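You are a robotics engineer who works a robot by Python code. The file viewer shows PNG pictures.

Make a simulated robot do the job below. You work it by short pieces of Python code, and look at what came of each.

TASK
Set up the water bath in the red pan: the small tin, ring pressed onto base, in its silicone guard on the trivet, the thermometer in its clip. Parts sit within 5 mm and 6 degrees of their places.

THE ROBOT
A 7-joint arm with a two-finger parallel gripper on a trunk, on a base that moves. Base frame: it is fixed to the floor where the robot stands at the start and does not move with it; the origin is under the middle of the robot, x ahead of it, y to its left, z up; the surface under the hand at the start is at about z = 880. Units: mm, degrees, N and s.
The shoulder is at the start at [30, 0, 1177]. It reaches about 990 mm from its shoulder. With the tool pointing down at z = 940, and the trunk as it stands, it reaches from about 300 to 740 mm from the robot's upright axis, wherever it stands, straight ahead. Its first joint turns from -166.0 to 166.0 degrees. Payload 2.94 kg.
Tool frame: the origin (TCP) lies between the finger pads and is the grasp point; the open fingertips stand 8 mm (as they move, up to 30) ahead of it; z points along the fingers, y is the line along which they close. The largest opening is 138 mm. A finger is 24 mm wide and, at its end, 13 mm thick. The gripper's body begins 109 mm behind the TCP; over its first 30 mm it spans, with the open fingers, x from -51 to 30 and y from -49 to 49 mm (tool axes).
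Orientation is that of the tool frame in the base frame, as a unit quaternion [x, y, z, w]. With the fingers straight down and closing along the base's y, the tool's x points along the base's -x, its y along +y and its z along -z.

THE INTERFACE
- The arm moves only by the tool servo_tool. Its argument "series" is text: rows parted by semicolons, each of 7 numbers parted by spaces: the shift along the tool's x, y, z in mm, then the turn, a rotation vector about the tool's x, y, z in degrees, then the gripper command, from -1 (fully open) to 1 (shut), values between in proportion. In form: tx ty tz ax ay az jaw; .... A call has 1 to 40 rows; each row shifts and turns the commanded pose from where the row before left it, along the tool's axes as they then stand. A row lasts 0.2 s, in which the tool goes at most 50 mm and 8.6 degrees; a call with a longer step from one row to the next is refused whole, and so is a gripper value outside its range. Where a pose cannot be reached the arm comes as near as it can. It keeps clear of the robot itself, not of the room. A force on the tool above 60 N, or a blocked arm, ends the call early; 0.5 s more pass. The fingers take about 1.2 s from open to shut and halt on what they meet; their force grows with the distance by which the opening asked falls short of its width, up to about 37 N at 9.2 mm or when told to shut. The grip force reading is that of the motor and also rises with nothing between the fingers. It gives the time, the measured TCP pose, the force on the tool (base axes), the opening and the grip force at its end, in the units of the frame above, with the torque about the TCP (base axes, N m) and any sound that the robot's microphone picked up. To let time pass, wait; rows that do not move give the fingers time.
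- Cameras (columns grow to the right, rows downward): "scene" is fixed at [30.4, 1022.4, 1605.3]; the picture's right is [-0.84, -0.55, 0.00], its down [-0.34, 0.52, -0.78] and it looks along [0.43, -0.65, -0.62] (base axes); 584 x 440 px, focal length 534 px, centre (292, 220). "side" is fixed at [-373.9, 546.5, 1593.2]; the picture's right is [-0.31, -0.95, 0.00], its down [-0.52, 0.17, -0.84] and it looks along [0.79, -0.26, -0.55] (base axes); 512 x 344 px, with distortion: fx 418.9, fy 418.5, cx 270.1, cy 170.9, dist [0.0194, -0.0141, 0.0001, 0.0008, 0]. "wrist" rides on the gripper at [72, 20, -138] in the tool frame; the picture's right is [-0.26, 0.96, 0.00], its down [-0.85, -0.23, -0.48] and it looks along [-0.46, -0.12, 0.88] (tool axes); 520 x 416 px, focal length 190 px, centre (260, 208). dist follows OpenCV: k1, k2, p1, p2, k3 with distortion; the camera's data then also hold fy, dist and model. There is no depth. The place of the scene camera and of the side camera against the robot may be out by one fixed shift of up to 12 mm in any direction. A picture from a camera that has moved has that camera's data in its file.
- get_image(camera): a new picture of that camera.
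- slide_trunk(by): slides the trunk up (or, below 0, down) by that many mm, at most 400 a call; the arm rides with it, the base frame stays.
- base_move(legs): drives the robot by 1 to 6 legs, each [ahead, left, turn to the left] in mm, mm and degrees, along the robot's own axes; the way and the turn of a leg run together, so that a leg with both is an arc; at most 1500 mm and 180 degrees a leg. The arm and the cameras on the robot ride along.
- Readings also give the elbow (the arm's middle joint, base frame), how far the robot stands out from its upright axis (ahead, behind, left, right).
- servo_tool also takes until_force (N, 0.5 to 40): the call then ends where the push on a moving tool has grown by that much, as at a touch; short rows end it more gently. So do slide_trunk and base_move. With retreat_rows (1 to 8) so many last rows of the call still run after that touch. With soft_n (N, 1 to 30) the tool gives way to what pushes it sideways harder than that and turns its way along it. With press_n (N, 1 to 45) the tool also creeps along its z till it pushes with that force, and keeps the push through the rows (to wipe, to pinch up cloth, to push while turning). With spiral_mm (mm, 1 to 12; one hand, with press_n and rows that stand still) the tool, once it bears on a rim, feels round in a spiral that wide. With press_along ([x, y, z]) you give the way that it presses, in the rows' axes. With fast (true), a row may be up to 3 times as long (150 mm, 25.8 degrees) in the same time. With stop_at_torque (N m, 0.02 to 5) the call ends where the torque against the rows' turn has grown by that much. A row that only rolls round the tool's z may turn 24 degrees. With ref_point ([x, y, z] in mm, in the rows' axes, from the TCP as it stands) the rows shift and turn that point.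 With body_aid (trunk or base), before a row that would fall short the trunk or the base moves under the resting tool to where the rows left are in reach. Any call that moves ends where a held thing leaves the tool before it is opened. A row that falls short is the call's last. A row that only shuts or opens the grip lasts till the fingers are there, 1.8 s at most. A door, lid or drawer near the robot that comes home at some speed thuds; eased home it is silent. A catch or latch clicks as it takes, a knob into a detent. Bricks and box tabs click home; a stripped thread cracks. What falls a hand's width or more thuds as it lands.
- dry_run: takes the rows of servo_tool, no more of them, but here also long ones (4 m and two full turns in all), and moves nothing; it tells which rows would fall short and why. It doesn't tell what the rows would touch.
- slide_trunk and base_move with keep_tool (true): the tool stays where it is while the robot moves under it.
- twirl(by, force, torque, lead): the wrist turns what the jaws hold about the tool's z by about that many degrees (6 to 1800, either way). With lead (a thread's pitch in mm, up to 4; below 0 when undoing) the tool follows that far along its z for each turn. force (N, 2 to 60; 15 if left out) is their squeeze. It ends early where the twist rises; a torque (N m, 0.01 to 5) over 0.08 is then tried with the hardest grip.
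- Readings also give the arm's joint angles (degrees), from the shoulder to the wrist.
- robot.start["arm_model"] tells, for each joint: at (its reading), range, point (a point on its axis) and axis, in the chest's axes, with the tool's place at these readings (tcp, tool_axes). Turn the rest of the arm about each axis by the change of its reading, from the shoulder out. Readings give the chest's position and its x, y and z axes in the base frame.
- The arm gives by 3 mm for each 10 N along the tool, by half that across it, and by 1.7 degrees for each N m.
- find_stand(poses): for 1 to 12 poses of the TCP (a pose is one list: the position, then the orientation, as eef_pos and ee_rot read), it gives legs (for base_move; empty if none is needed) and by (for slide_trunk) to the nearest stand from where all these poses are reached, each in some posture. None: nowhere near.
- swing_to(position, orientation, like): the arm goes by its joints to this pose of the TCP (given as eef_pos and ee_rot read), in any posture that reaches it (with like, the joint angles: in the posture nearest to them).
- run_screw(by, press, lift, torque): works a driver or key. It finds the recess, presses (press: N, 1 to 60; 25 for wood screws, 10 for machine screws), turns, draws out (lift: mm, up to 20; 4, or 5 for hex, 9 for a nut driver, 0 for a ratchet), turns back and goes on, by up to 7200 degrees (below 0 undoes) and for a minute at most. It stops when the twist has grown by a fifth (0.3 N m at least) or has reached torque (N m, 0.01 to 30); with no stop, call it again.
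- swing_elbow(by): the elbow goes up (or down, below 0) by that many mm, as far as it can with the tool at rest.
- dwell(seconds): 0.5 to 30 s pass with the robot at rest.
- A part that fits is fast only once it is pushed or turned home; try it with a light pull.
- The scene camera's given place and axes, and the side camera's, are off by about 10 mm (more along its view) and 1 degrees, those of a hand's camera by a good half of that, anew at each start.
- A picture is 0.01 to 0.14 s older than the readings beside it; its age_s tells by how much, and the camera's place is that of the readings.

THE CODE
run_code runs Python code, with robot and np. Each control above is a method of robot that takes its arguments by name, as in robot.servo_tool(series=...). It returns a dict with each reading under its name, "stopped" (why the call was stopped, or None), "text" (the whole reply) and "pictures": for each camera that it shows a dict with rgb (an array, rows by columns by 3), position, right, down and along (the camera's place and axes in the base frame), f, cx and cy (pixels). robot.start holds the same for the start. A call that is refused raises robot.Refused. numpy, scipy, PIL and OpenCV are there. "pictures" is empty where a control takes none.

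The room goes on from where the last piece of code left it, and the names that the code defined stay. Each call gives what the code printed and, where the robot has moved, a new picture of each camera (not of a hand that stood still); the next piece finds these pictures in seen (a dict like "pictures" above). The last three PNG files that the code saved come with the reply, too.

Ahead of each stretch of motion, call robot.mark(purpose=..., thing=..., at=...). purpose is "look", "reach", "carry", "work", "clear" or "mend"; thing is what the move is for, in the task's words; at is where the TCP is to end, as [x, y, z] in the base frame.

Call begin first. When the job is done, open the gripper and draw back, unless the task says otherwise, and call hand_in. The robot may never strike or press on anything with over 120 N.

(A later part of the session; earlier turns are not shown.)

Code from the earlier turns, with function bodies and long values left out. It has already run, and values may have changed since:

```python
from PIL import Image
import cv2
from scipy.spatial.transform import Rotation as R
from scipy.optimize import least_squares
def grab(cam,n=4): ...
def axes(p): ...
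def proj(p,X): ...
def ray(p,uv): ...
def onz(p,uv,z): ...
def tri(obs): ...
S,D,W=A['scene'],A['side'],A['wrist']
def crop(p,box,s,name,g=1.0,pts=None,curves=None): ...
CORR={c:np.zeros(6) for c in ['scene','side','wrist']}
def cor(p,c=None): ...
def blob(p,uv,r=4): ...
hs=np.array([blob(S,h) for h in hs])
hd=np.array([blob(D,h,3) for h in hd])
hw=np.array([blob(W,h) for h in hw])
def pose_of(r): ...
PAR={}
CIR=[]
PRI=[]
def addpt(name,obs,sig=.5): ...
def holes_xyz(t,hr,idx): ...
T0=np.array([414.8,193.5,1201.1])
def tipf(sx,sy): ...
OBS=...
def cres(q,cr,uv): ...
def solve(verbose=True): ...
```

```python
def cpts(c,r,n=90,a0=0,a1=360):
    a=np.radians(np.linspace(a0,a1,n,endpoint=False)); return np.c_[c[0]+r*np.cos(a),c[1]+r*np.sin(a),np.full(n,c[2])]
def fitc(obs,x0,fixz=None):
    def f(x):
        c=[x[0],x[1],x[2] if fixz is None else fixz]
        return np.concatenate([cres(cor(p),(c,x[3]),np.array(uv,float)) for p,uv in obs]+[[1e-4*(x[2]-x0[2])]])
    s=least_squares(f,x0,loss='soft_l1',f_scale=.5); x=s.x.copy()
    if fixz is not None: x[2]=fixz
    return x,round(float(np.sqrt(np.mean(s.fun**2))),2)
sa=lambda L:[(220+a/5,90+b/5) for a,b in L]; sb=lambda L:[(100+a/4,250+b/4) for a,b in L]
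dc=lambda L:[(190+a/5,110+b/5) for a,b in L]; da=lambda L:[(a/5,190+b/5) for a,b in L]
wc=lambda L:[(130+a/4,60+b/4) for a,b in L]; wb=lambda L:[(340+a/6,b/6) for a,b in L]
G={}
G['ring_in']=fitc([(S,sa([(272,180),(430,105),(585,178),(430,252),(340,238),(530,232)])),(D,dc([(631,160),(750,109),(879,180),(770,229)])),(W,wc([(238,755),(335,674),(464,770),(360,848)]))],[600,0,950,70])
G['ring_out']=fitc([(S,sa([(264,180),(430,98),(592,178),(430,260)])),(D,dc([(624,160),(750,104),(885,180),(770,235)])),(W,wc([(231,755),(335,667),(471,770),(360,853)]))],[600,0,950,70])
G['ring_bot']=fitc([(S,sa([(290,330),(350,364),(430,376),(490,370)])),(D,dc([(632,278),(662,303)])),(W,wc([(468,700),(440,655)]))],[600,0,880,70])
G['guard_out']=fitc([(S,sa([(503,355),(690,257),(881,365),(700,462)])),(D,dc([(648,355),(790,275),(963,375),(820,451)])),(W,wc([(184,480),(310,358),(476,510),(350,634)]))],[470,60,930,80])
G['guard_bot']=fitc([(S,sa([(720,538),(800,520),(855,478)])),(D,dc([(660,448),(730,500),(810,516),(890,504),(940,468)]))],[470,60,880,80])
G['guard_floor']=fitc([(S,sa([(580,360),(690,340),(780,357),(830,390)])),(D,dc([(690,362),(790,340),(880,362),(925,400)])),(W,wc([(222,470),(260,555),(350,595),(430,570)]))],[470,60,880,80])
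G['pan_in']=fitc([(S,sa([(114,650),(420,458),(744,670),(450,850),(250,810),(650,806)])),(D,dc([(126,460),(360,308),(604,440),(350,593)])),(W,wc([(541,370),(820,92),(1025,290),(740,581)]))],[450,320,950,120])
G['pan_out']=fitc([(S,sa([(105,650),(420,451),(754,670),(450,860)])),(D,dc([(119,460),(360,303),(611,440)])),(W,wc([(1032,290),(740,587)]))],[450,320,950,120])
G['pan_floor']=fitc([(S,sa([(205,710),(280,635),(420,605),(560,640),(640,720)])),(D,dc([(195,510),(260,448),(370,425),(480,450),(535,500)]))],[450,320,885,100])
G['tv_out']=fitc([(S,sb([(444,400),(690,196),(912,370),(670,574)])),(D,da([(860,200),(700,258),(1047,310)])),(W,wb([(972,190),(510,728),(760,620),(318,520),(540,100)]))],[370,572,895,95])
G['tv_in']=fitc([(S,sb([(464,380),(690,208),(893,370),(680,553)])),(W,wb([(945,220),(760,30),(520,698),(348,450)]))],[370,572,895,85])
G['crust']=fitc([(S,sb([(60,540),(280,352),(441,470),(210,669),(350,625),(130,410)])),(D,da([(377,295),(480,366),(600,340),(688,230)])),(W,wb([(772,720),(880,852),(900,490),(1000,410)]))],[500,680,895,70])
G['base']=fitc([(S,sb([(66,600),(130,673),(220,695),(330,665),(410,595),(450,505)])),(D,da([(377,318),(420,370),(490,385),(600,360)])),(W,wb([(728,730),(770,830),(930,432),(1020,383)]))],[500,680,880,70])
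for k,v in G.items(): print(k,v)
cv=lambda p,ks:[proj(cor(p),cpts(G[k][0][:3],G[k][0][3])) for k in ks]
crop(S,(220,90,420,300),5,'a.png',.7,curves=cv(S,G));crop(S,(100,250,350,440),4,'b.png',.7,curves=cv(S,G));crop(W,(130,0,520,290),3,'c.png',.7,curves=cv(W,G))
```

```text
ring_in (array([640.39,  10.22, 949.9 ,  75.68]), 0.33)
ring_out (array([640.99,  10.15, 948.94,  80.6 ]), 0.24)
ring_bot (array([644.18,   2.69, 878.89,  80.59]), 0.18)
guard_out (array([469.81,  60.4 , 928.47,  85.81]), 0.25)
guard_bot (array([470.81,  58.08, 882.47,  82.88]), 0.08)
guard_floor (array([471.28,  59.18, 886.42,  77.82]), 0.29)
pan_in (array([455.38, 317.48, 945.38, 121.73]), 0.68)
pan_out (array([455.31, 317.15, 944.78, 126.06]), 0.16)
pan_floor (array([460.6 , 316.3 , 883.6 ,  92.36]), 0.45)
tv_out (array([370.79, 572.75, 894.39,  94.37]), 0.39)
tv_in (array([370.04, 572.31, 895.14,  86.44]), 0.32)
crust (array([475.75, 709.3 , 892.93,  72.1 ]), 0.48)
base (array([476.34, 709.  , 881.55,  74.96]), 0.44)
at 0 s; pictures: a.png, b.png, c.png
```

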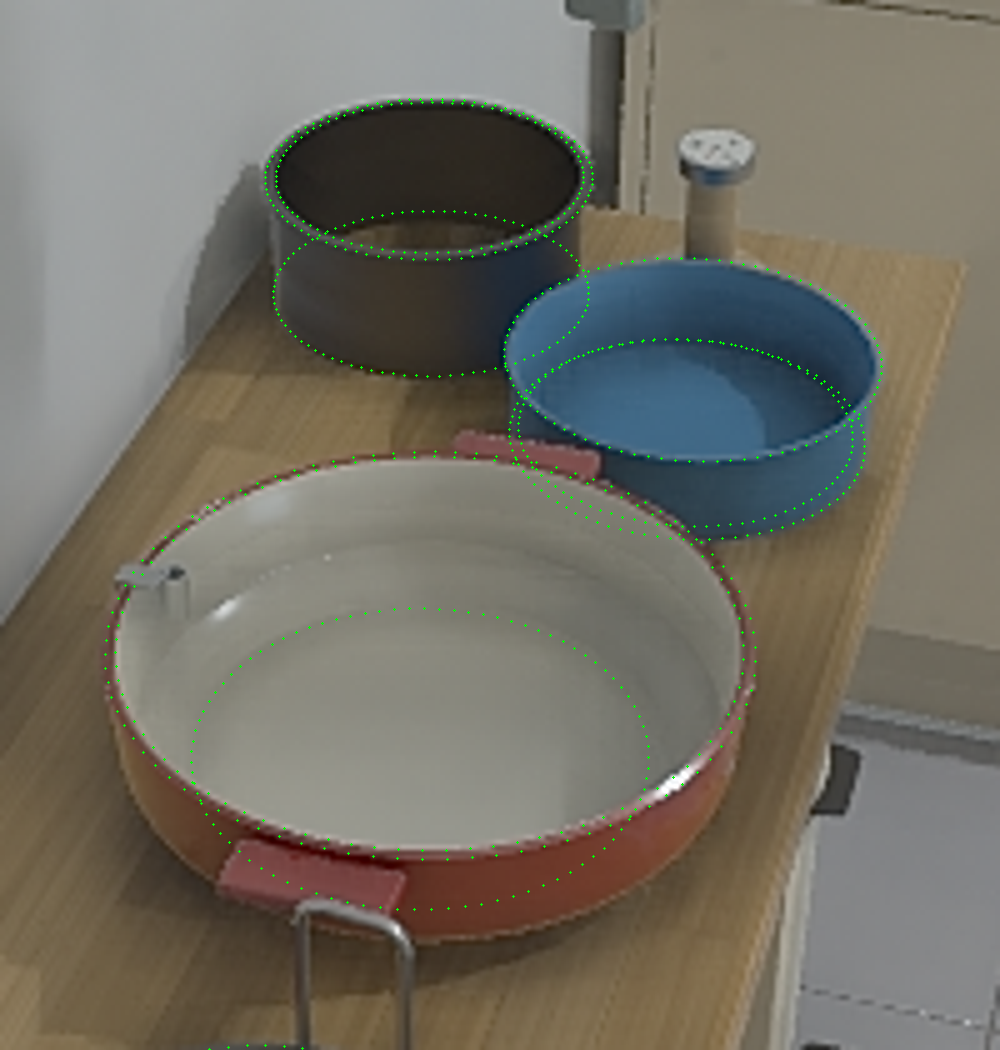

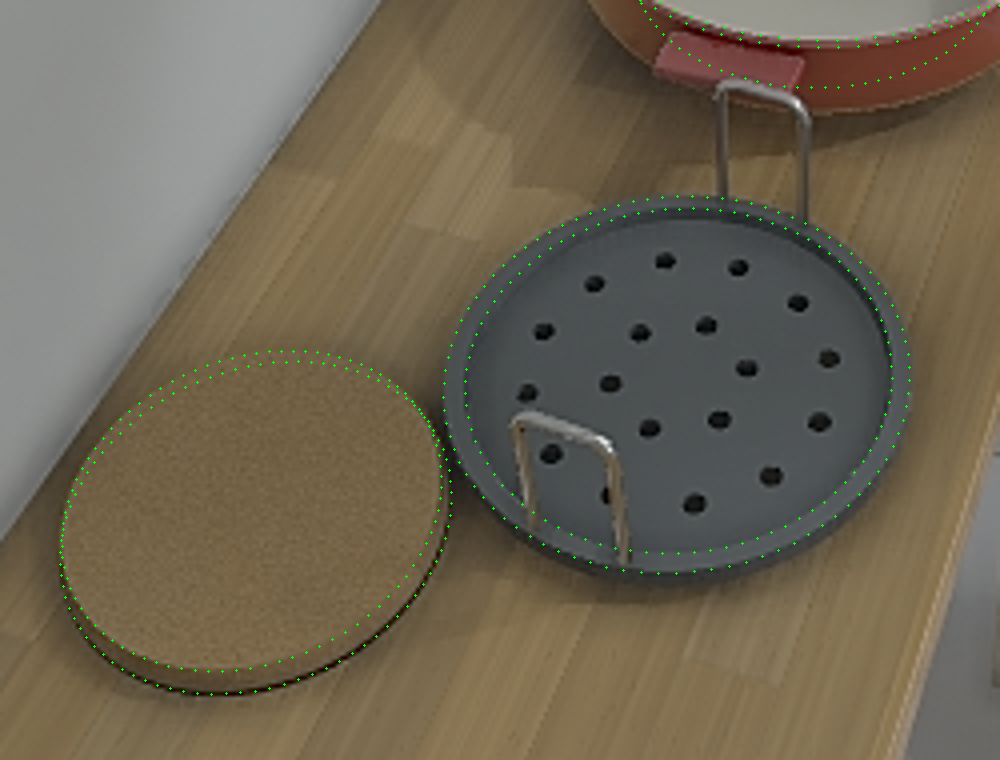

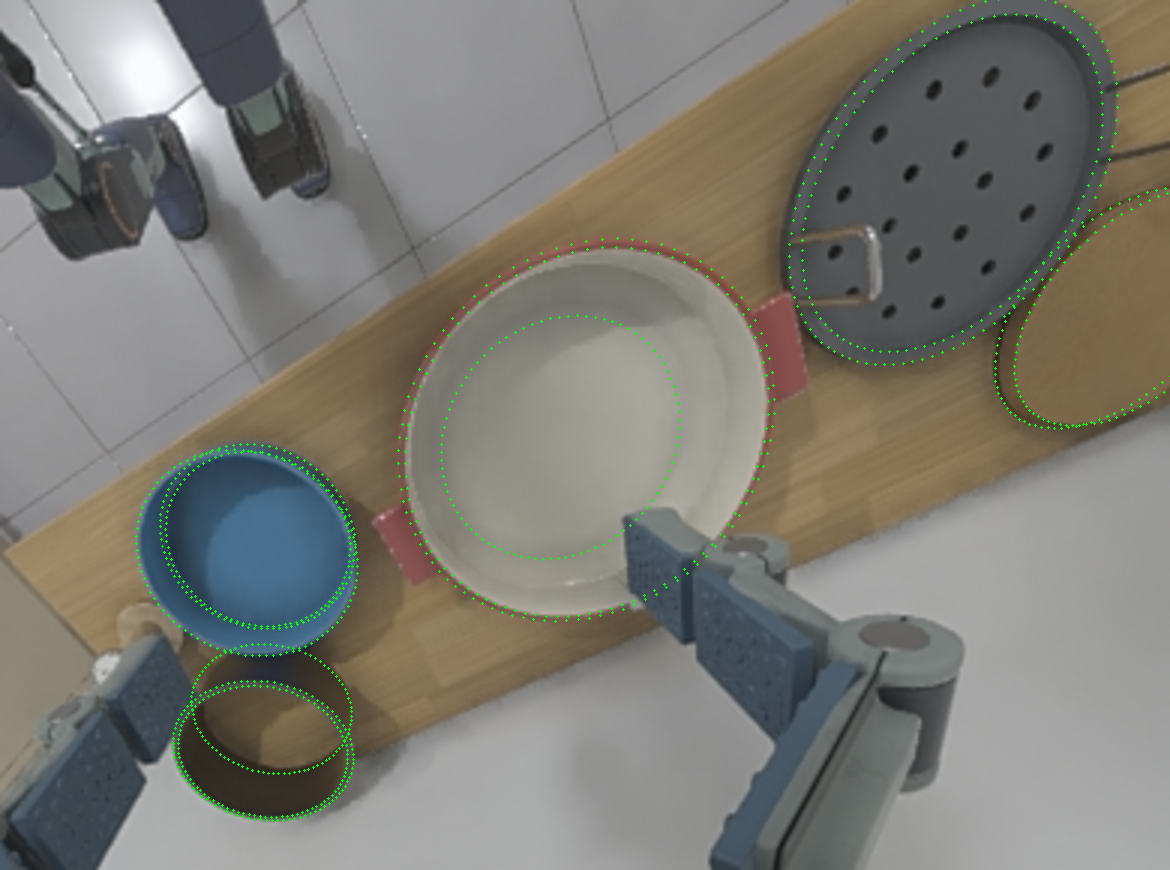

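```python
fe=np.r_[onz(cor(S),sa([(966,261)])+sb([(1000,368),(888,757)]),880),onz(cor(W),wc([(6,495),(770,0)]),880)]
be=np.r_[onz(cor(S),sb([(380,0),(0,540)])+sa([(0,622),(265,262)]),880),onz(cor(D),da([(100,316),(1020,0)]),880)]
for e in (fe,be):
    u,s,vt=np.linalg.svd(e[:,:2]-e[:,:2].mean(0)); n=vt[1]*np.sign(vt[1][0]); print(np.degrees(np.arctan2(n[1],n[0])),e[:,:2]@n)
R0=R.from_quat([0,1,0,0])
def ori(psi): return R.from_euler('z',psi,degrees=True)*R0
def U(a): return np.array([np.cos(np.radians(a)),np.sin(np.radians(a)),0])
def ps(p,psi): return [*map(float,p),*map(float,ori(psi).as_quat())]
ringc=np.array([641,10,0.]);basec=np.array([476,709,0.]);panc=np.array([455.3,317.3,0])
poses=[ps([385,482,960],9),ps(ringc+77*U(109)+[0,0,955],19),ps(ringc+77*U(109)+[0,0,1080],19),ps(basec+77*U(200)+[0,0,955],110),ps(basec+77*U(200)+[0,0,1080],110),ps([522,-65,980],0),ps([556,344,1080],14)]
r=robot.find_stand(poses=poses); print(r)
crop(S,(265,260,315,315),16,'a.png',.7);crop(S,(215,340,270,400),16,'b.png',.7);crop(W,(385,65,435,110),18,'c.png',.7)
```

```text
13.634735038305653 [370.48 372.5  369.34 370.08 368.85]
13.69031276930186 [721.81 721.62 721.99 716.38 715.55 717.07]
{'stopped': None, 'text': 'legs: [[75.0, 225.0, 0.0]]\nby: 0.0', 'legs': [[75.0, 225.0, 0.0]], 'by': 0.0, 'pictures': {}}
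at 0 s; pictures: scene, wrist, side, a.png, b.png, c.png
```

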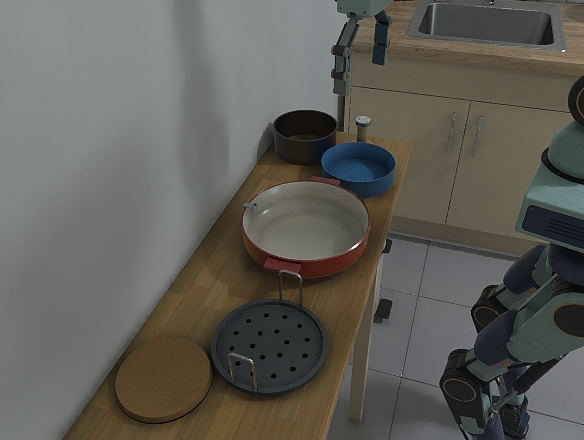

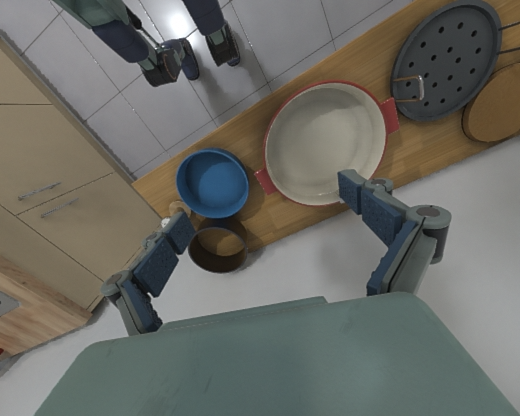

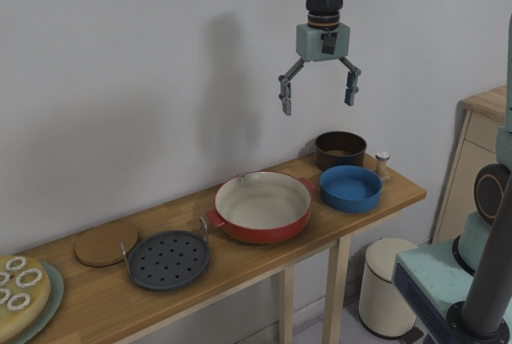

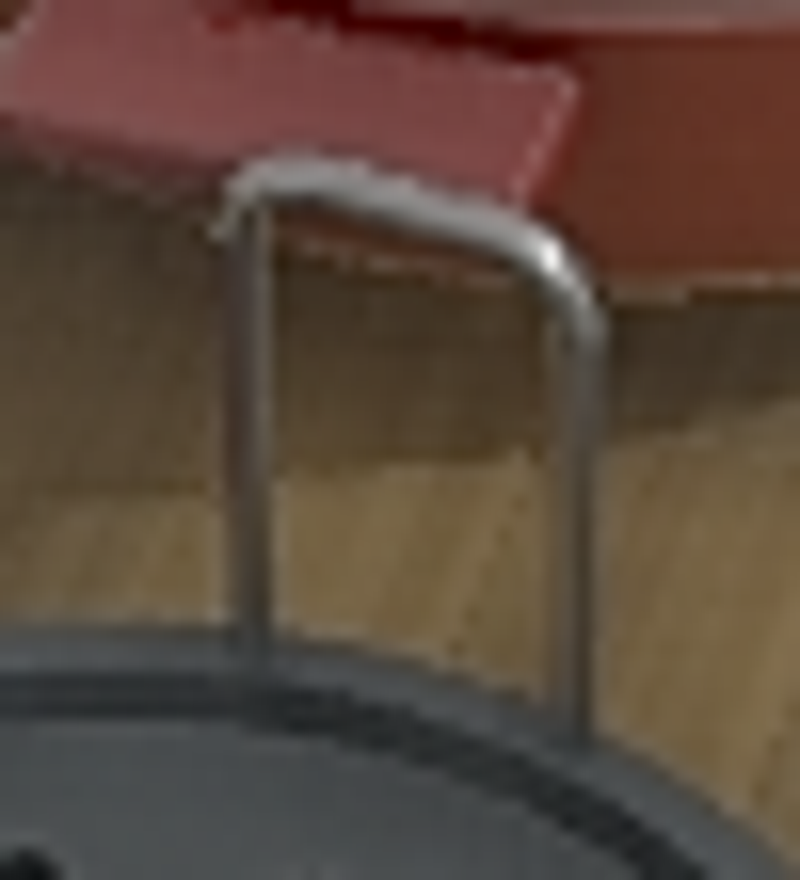

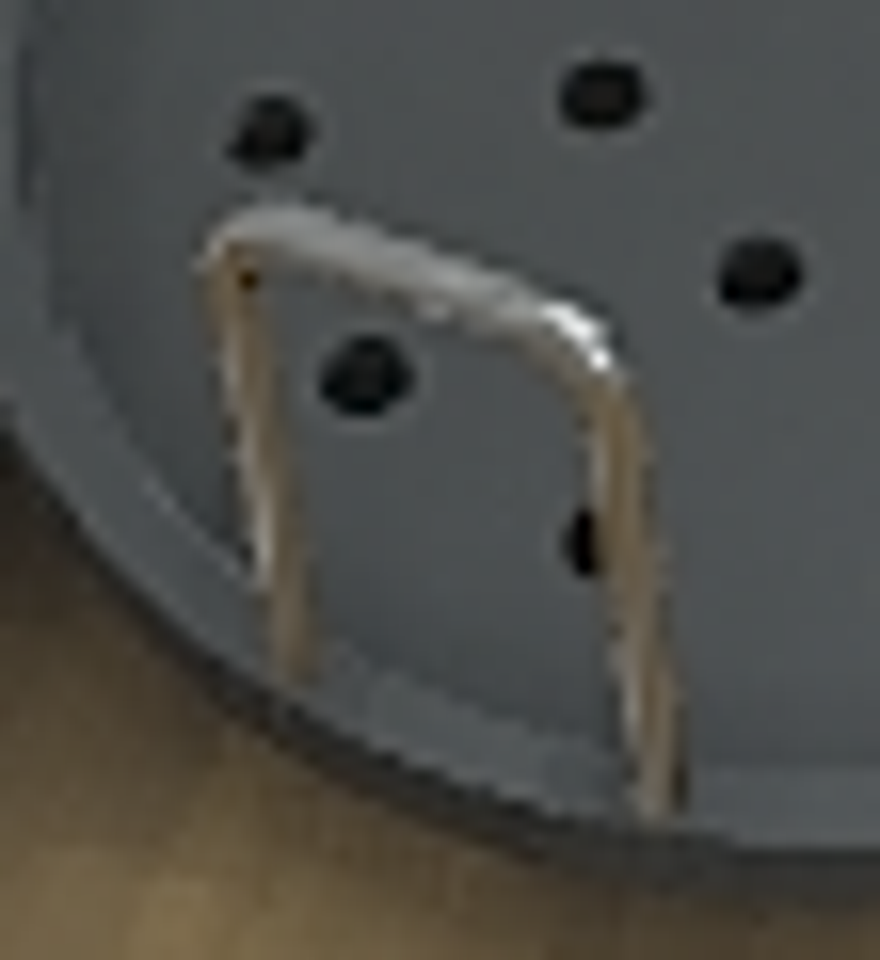

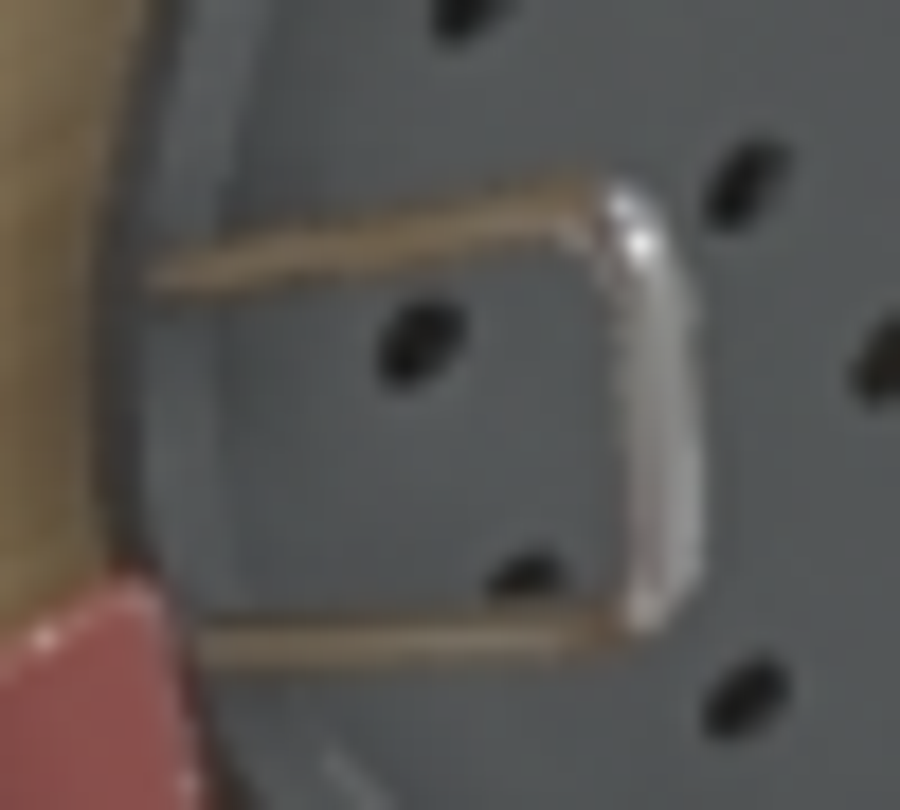

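```python
def show(r):
    global LAST; LAST=r
    print(r['text'])
robot.mark(purpose='reach',thing='trivet',at=[372,408,1201])
r=robot.base_move(legs=[[-43,215,0]]); show(r)
B={c:grab(c,4) for c in ['scene','side','wrist']}
for c in B: print(c,B[c]['position'],B[c]['along'])
crop(B['wrist'],(0,0,520,330),2,'a.png',.7,curves=cv(B['wrist'],G))
```

```text
t: 2.5
eef_pos: [372.2, 406.2, 1201.6]
ee_rot: [0.002, 1.0, 0.0, 0.0]
ft_force: [0.8, 0.7, 0.0]
ft_torque: [0.04, -0.03, 0.0]
finger_gap: 138.0
finger_force: 0.0
joint angles: [12.0, 10.5, 44.3, 96.8, -7.6, 75.8, 33.7]
elbow: [78.5, 216.4, 1526.3]
trunk travel left (down, up): [-397.0, 57.0]
robot x, y, heading: [-46.9, 214.7, 0.0]
stands out: [465.0, 283.0, 287.0, 283.0]
chest position: [-42.8, 212.8, 1176.6]
chest axes: [[1.0, -0.003, 0.0], [0.003, 1.0, 0.0001], [0.0, -0.0001, 1.0]]
scene [  30.4 1022.4 1605.3] [ 0.43 -0.65 -0.62]
side [-373.9  546.5 1593.2] [ 0.79 -0.26 -0.55]
wrist [ 297.8  426.  1340.2] [ 0.46 -0.12 -0.88]
at 3 s; pictures: scene, wrist, side, a.png
```

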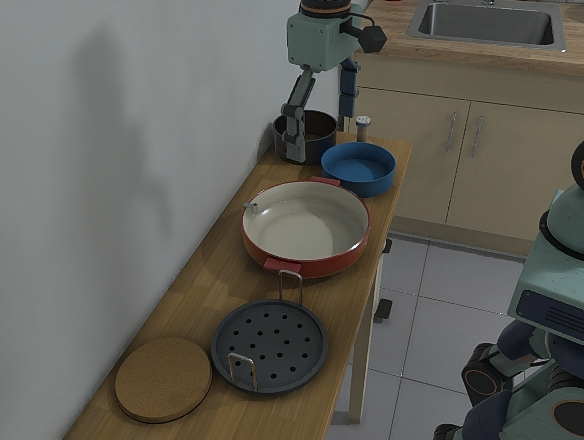

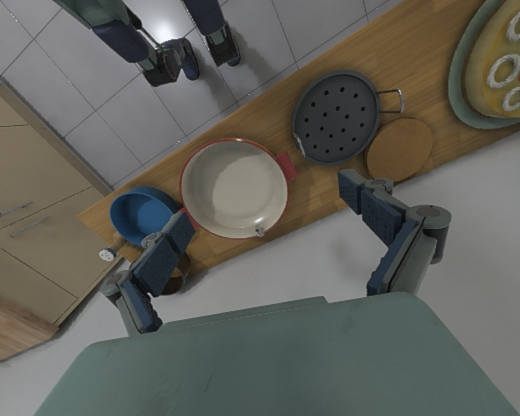

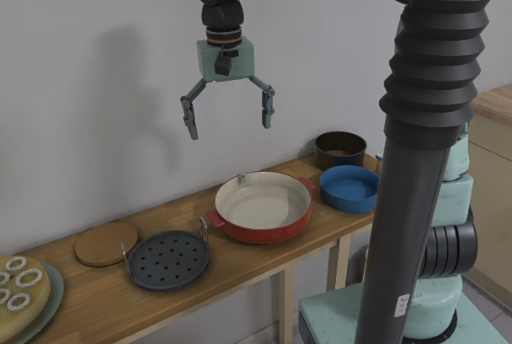

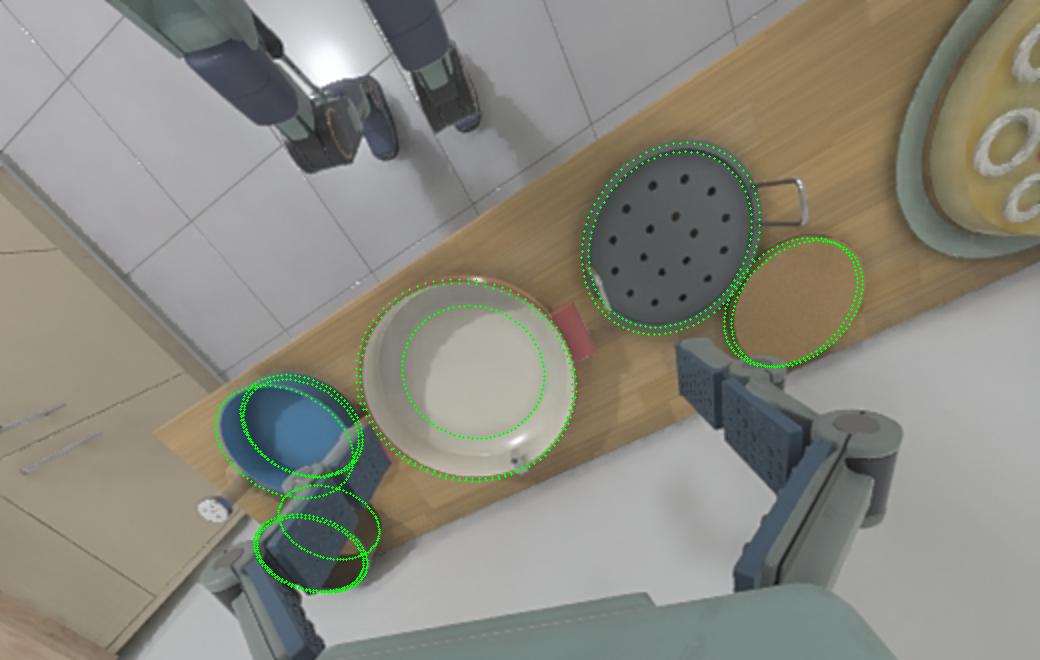

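```python
def jit(p,name):
    p['jit']=name; PAR[name]=np.zeros(6); PRI.append(lambda P,n=name:P[n]/[.4,.4,.4,.06,.06,.06])
_cor=cor
def cor(p,c=None):
    if c is None: c=CORR[p['cam']]+(PAR[p['jit']] if 'jit' in p else 0)
    return _cor(p,c)
W2=B['wrist']; jit(W,'j0'); jit(W2,'j1')
def addholes(p,key,idx,r=4):
    uv=proj(cor(p),holes_xyz(PAR[key],PAR['hr'],idx)); h=np.array([blob(p,u,r) for u in uv]); print((h-uv).T)
    OBS.append((p,(lambda P,i=list(idx):holes_xyz(P[key],P['hr'],i)),h,.2,key))
addholes(W2,'tv0',range(18))
crop(W2,(70,130,310,300),5,'a.png',.7,pts=proj(cor(W2),[PAR[k] for k in ['thermo','clip','tcorner','h1','h2']]))
T1=np.array(LAST['eef_pos'])
tp=[T1+PAR['tip0']*[a,b,-1] for a in(-1,1) for b in(-1,1)]
crop(B['scene'],(270,60,380,170),8,'b.png',.7,pts=proj(cor(B['scene']),tp))
crop(B['side'],(170,40,290,150),8,'c.png',.7,pts=proj(cor(B['side']),tp))
```

```text
[[ 1.44  1.43  1.41  1.38  1.32  1.32  1.21  1.19  1.23  1.15  1.26  1.33  1.19  1.3   1.32  1.3   1.13  1.12]
 [-1.26 -1.26 -1.32 -1.4  -1.4  -1.38 -1.13 -1.11 -1.05 -1.   -1.14 -1.04 -1.23 -1.16 -1.19 -1.13 -1.02 -1.09]]
at 3 s; pictures: a.png, b.png, c.png
```

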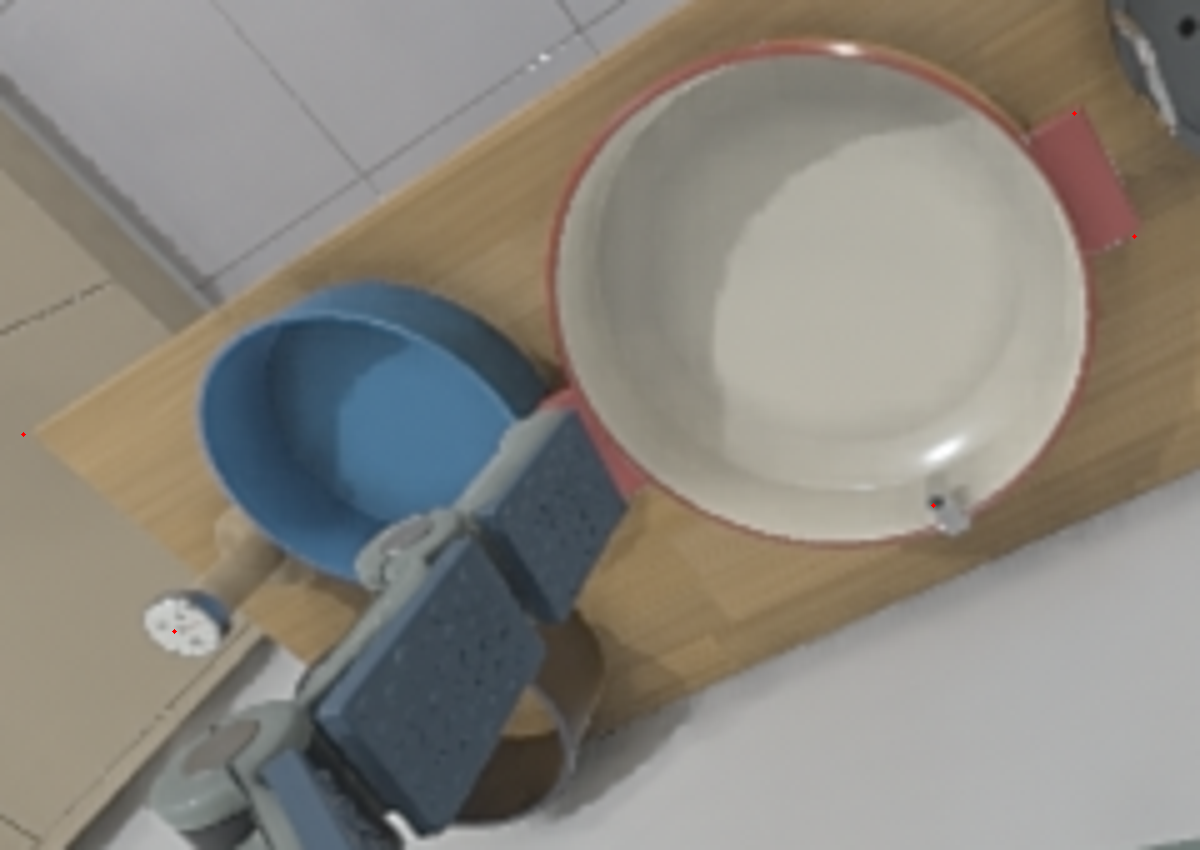

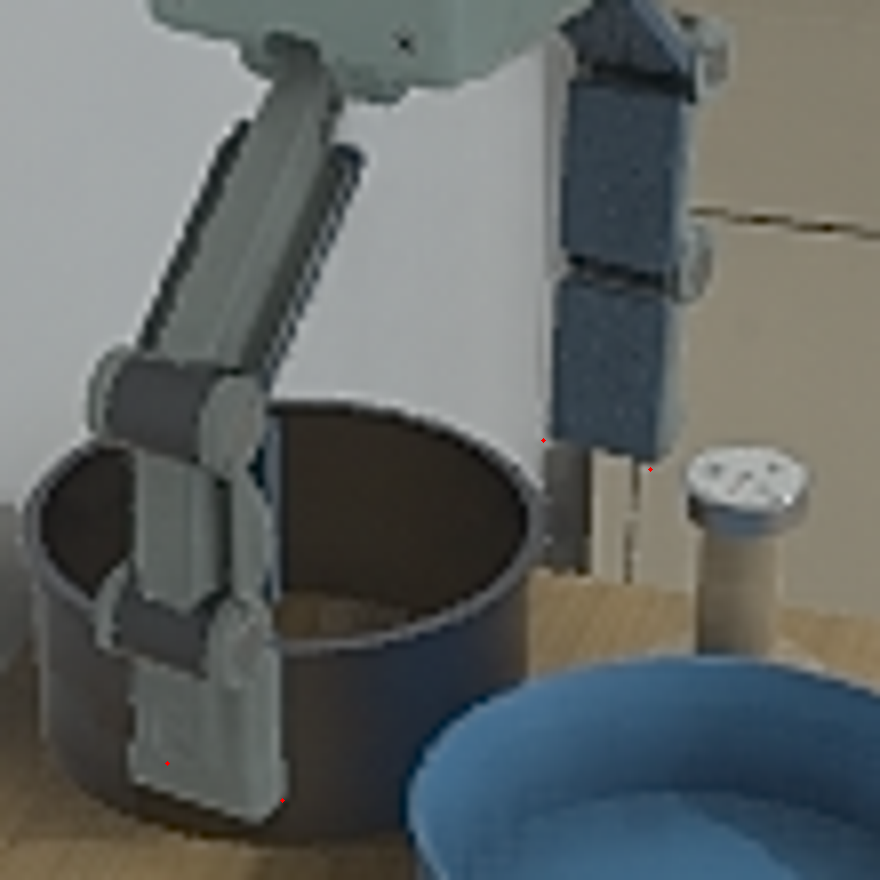

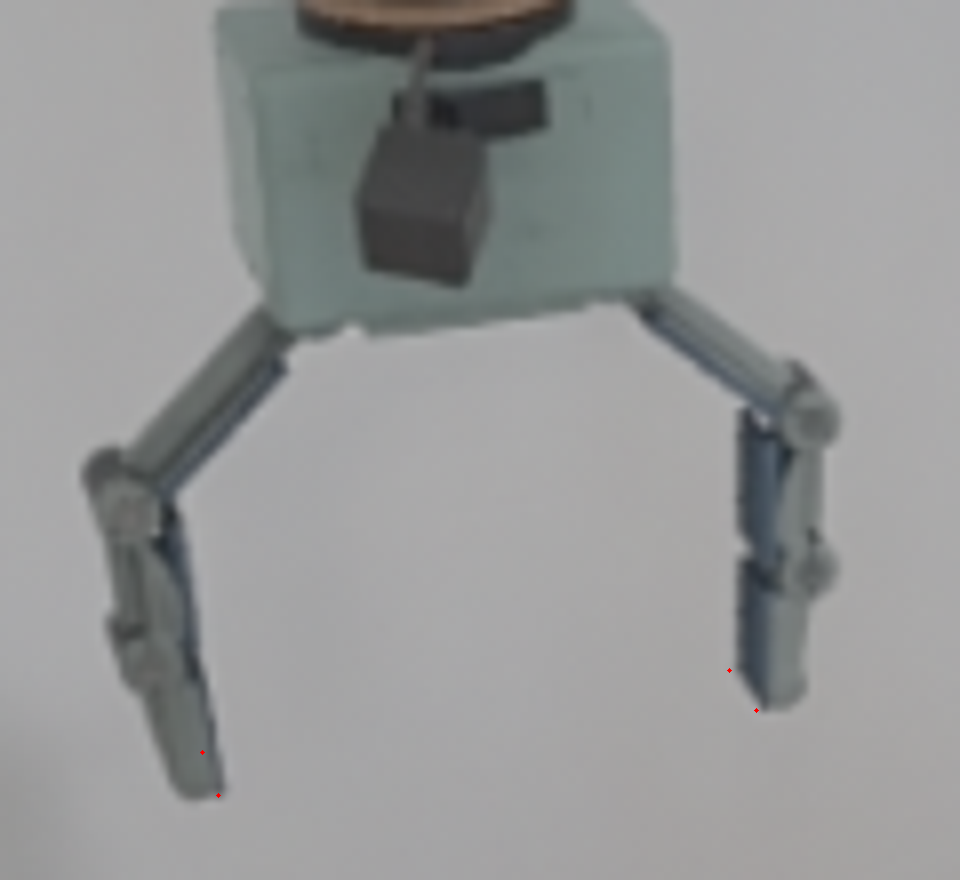

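```python
def wtf(w,X): return R.from_euler('z',w[2],degrees=True).apply(X)+[w[0],w[1],0]
def corP(p,C,P):
    q=_cor(p,C[p['cam']]+(P[p['jit']] if 'jit' in p else 0))
    if 'wo' in p:
        w=P[p['wo']]; Rz=R.from_euler('z',w[2],degrees=True); q['position']=wtf(w,q['position'])
        for k in('right','down','along'): q[k]=Rz.apply(q[k])
    return q
def cor(p): return corP(p,CORR,PAR)
def solve(verbose=True,skip=()):
    names=list(PAR); sz=np.cumsum([18]+[len(PAR[n]) for n in names])
    def un(x): return {'scene':x[:6],'side':x[6:12],'wrist':x[12:18]},{n:x[sz[i]:sz[i+1]] for i,n in enumerate(names)}
    def parts(x):
        C,P=un(x); out=[]; cache={}
        def cq(p):
            if id(p) not in cache: cache[id(p)]=corP(p,C,P)
            return cache[id(p)]
        for p,fn,uv,s,tag in OBS: out.append((p['cam'],tag,(proj(cq(p),fn(P))-uv).ravel(),s))
        for p,fn,uv,s,tag in CIR: out.append((p['cam'],tag,cres(cq(p),fn(P),uv),s))
        return C,P,out
    def f(x):
        C,P,out=parts(x)
        return np.concatenate([o[2]/o[3] for o in out]+[C['scene']/[12,12,15,1,1,1],C['side']/[12,12,15,1,1,1],C['wrist']/[4,4,6,.6,.6,.6]]+[np.atleast_1d(g(P)) for g in PRI])
    x0=np.concatenate([CORR['scene'],CORR['side'],CORR['wrist']]+[PAR[n] for n in names])
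    s=least_squares(f,x0,loss='soft_l1',f_scale=2,x_scale='jac',max_nfev=15,ftol=1e-5)
    C,P,out=parts(s.x); CORR.update(C); PAR.update(P)
    sd=np.sqrt(np.diag(np.linalg.pinv(s.jac.T@s.jac))); Cs,Ps=un(sd)
    if verbose:
        for c in C: print(c,C[c],Cs[c])
        for n in P: print(n,P[n],Ps[n])
        print([(o[0][:2],o[1],round(float(np.sqrt(np.mean(o[2]**2))),2)) for o in out])
PAR['wo']=np.zeros(3); PRI.append(lambda P:P['wo']/[5,5,.3]); W['wo']='wo'
OBS[:]=[o for o in OBS if o[4]!='tip']
def tipf(sx,sy): return lambda P:wtf(P['wo'],T0+P['tip0']*[sx,sy,-1])
R1=R.from_quat(LAST['ee_rot'])
def tipg(sx,sy): return lambda P:T1+R1.apply(P['tip0']*[-sx,sy,1])
S2,D2=B['scene'],B['side']
OBS+= [(S,tipf(1,-1),np.array([[315+514/9,567/9]]),.5,'tip'),(S,tipf(-1,-1),np.array([[315+617/9,592/9]]),.5,'tip'),
 (D,tipf(1,-1),np.array([[260+675/8,10+738/8]]),.5,'tip'),(D,tipf(-1,-1),np.array([[260+712/8,10+768/8]]),.5,'tip'),(D,tipf(-1,1),np.array([[260+248/8,10+842/8]]),.5,'tip'),
 (W2,tipg(-1,-1),np.array([[90+283/3,140+215/3]]),.5,'tip'),(W2,tipg(1,-1),np.array([[90+316/3,140+277/3]]),.5,'tip'),(W2,tipg(-1,1),np.array([[90+743/3,140+97/3]]),.5,'tip'),(W2,tipg(1,1),np.array([[90+749/3,140+171/3]]),.5,'tip'),
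 (S2,tipg(1,-1),np.array([[270+552/8,60+437/8]]),.5,'tip'),(S2,tipg(-1,-1),np.array([[270+657/8,60+463/8]]),.5,'tip'),
 (D2,tipg(1,-1),np.array([[170+736/8,40+668/8]]),.5,'tip'),(D2,tipg(-1,-1),np.array([[170+763/8,40+710/8]]),.5,'tip'),(D2,tipg(-1,1),np.array([[170+226/8,40+795/8]]),.5,'tip')]
w2=lambda a,b:(70+a/5,130+b/5)
addpt('thermo',[(W2,w2(183,626))]);addpt('clip',[(W2,w2(937,501))]);addpt('tcorner',[(W2,w2(33,432))]);addpt('h1',[(W2,w2(1141,230))]);addpt('h2',[(W2,w2(1081,106))])
solve()
```

```text
scene [-0.82  2.64 13.07 -0.38  0.13  1.42] [3.36 2.8  6.79 0.16 0.22 0.15]
side [-10.14   2.81  -1.79  -0.01  -0.76   0.44] [3.72 3.42 6.93 0.2  0.23 0.14]
wrist [ 1.77  2.   -4.89  0.37 -0.6   0.37] [0.71 0.79 1.65 0.15 0.15 0.17]
tv0 [371.   574.33 888.23  39.58] [1.16 1.53 3.25 0.19]
hr [61.87 27.95] [0.53 0.26]
thermo [520.74 -63.09 960.68] [2.98 5.1  3.52]
clip [556.9  345.48 952.86] [2.58 1.62 3.24]
tcorner [ 419.27 -157.54  878.87] [2.51 5.78 4.33]
h1 [451.85 470.43 936.76] [1.52 1.06 3.06]
h2 [391.04 455.9  938.61] [1.28 1.07 3.29]
h3 [521.68 182.02 936.05] [2.53 2.56 3.53]
h4 [462.04 167.06 938.11] [2.17 2.6  3.45]
tA [385.51 483.79 966.78] [1.64 1.57 3.12]
tB [357.02 663.05 964.89] [2.99 2.91 4.57]
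tip0 [11.74 69.24  8.11] [0.23 0.55 0.98]
j0 [-0.06 -0.07 -0.06  0.02  0.   -0.  ] [0.39 0.39 0.39 0.06 0.05 0.06]
j1 [ 0.08  0.09  0.04 -0.02 -0.01  0.  ] [0.38 0.39 0.39 0.06 0.05 0.06]
wo [-0.27  1.43  0.16] [1.14 1.94 0.11]
[('sc', 'holes0', 0.07), ('si', 'holes0', 0.07), ('wr', 'holes0', 0.07), ('sc', 'thermo', 0.08), ('si', 'thermo', 0.07), ('sc', 'clip', 0.11), ('si', 'clip', 0.24), ('sc', 'tcorner', 0.13), ('si', 'tcorner', 0.05), ('wr', 'tcorner', 0.1), ('sc', 'h1', 0.13), ('si', 'h1', 0.31), ('wr', 'h1', 0.1), ('si', 'h2', 0.14), ('wr', 'h2', 0.16), ('sc', 'h3', 0.22), ('si', 'h3', 0.25), ('wr', 'h3', 0.14), ('sc', 'h4', 0.35), ('si', 'h4', 0.24), ('wr', 'h4', 0.37), ('sc', 'tA', 0.09), ('si', 'tA', 0.49), ('wr', 'tA', 0.37), ('sc', 'tB', 0.21), ('si', 'tB', 0.32), ('wr', 'tv0', 0.06), ('sc', 'tip', 0.09), ('sc', 'tip', 0.21), ('si', 'tip', 0.12), ('si', 'tip', 0.16), ('si', 'tip', 0.15), ('wr', 'tip', 0.06), ('wr', 'tip', 0.29), ('wr', 'tip', 0.07), ('wr', 'tip', 0.29), ('sc', 'tip', 0.18), ('sc', 'tip', 0.14), ('si', 'tip', 0.15), ('si', 'tip', 0.12), ('si', 'tip', 0.1), ('wr', 'thermo', 0.12), ('wr', 'clip', 0.13), ('wr', 'tcorner', 0.11), ('wr', 'h1', 0.1), ('wr', 'h2', 0.14)]
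at 3 s; pictures: none, as the robot has not moved
```

```python
from scipy.spatial.transform import Slerp
def jaw(g): return float(np.clip(1-g/69.,-1,1))
def rounded(pts,rad):
    pts=[np.array(p,float) for p in pts]; out=[pts[0]]
    rad=np.broadcast_to(rad,(max(len(pts)-2,1),))
    for i in range(1,len(pts)-1):
        a,b,c=pts[i-1],pts[i],pts[i+1]; la,lc=np.linalg.norm(a-b),np.linalg.norm(c-b)
        ra=min(rad[i-1],la*(1 if i==1 else .5)); rc=min(rad[i-1],lc*(1 if i==len(pts)-2 else .5))
        p0=b+(a-b)/la*ra; p2=b+(c-b)/lc*rc
        for t in np.linspace(0,1,20): out.append((1-t)**2*p0+2*t*(1-t)*b+t*t*p2)
    out.append(pts[-1]); return np.array(out)
def plan(pts,Rend=None,v=40,w=7.5,rad=50,rot=(0,1),start=None,nmin=2):
    p0,r0=pose_of(LAST) if start is None else start
    Rend=r0 if Rend is None else Rend
    P=rounded([p0]+list(pts),rad); s=np.r_[0,np.cumsum(np.linalg.norm(np.diff(P,axis=0),axis=1))]+np.arange(len(P))*1e-9
    sl=Slerp([0,1],R.concatenate([r0,Rend])); ang=np.degrees((r0.inv()*Rend).magnitude())
    for n in range(nmin,80):
        k=np.arange(n); sp=np.minimum(np.minimum(k+.7,n-k-.3),2.7); u=np.cumsum(sp)/sp.sum()
        ur=np.clip((u-rot[0])/(rot[1]-rot[0]),0,1)
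        if np.diff(np.r_[0,u]).max()*s[-1]<=v and np.diff(np.r_[0,ur]).max()*ang<=w: break
    return [(p0,r0)]+[(np.array([np.interp(a*s[-1],s,P[:,j]) for j in range(3)]),sl(min(b,1.))) for a,b in zip(u,ur)]
def rows(tr,j):
    j=np.broadcast_to(j,(len(tr)-1,)); L=[]
    for (pa,ra),(pb,rb),jj in zip(tr[:-1],tr[1:],j):
        L.append(' '.join('%.3f'%x for x in [*ra.inv().apply(pb-pa),*np.degrees((ra.inv()*rb).as_rotvec()),jj]))
    return '; '.join(L)
def go(tr,j,**k):
    r=robot.servo_tool(series=rows(tr,j),**k); show(r); p,q=pose_of(r)
    print('stopped',r['stopped'],'err',p-tr[-1][0],np.degrees((q*tr[-1][1].inv()).as_rotvec())); return r
def dry(tr): print(robot.dry_run(series=rows(tr,0))['text'])
def grabs(n=4): return {c:grab(c,n) for c in ['scene','side','wrist']}
u1=onz(cor(S),[(265+575/16,260+740/16),(265+255/16,260+665/16)],894.5); print(u1,np.linalg.norm(u1[0]-u1[1]))
hA=PAR['tA']; gp=hA-14*U(9.5); tgt=np.array([gp[0],gp[1],1030.])
tr=plan([tgt+[0,0,50],tgt],ori(9.5),v=40,rot=(0,.8)); print(len(tr)); dry(tr)
robot.mark(purpose='reach',thing='trivet',at=[float(gp[0]),float(gp[1]),970])
r=go(tr,jaw(32))
C=grabs()
```

```text
[[367.29 482.63 894.5 ]
 [402.99 491.52 894.5 ]] 36.795063770260626
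8
every row is in reach
t: 4.3
eef_pos: [371.9, 481.8, 1029.7]
ee_rot: [-0.083, 0.997, 0.0, 0.001]
ft_force: [-0.7, 0.3, -0.2]
ft_torque: [0.02, -0.04, -0.03]
finger_gap: 32.6
finger_force: 0.0
joint angles: [-3.5, 28.6, 40.2, 105.2, -22.5, 54.3, 44.0]
elbow: [180.8, 246.7, 1479.4]
joints allow a turn about the tool's z of: [200.0, -250.0]
trunk travel left (down, up): [-397.0, 57.0]
robot x, y, heading: [-46.9, 214.9, 0.0]
stands out: [467.0, 283.0, 322.0, 283.0]
chest position: [-43.0, 213.0, 1176.7]
chest axes: [[1.0, -0.003, 0.0001], [0.003, 1.0, 0.0001], [-0.0001, -0.0001, 1.0]]
stopped None err [ 0.2   0.32 -0.3 ] [ 0.01 -0.11  0.02]
at 4 s; pictures: scene, wrist, side
```

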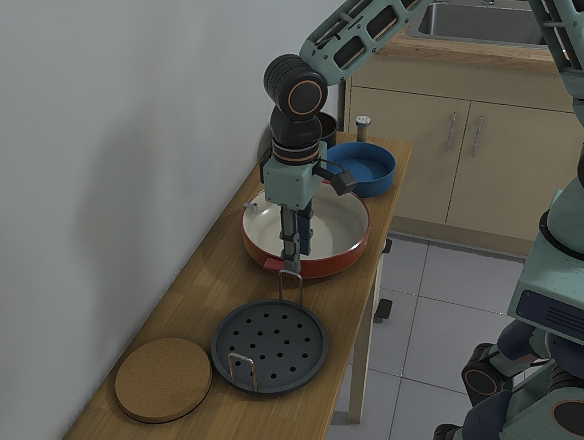

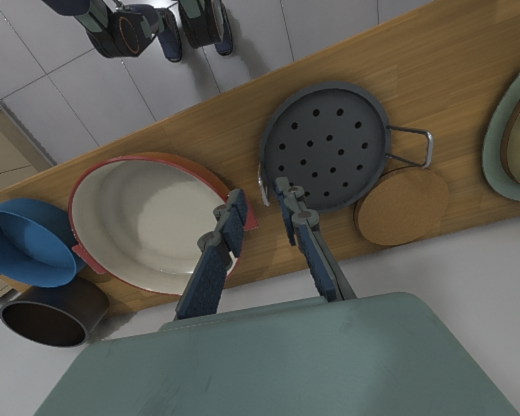

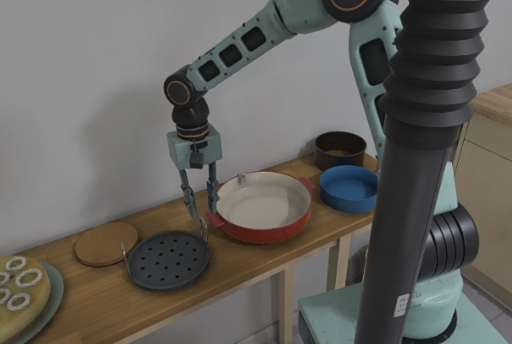

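```python
W3=C['wrist']; jit(W3,'j2'); T2,R2=pose_of(LAST)
uv=proj(cor(W3),holes_xyz(PAR['tv0'],PAR['hr'],range(18)))
tp=[T2+R2.apply([a*11.75,b*16.3,30]) for a in(-1,1) for b in(-1,1)]
print(uv.T)
crop(W3,(190,90,400,260),6,'a.png',.6,pts=np.r_[uv,proj(cor(W3),tp)])
crop(C['scene'],(255,195,335,310),8,'b.png',.7,pts=proj(cor(C['scene']),tp))
crop(C['side'],(165,155,245,250),10,'c.png',.7,pts=proj(cor(C['side']),tp))
```

```text
[[345.01 359.12 364.24 357.48 339.4  315.44 293.93 281.58 280.78 290.14 306.49 326.08 332.41 340.38 329.   309.43 302.7  314.25]
 [183.91 166.69 144.92 124.21 111.53 111.93 125.22 146.12 167.73 184.58 193.54 193.31 169.43 151.44 137.45 143.03 161.74 174.19]]
at 4 s; pictures: a.png, b.png, c.png
```

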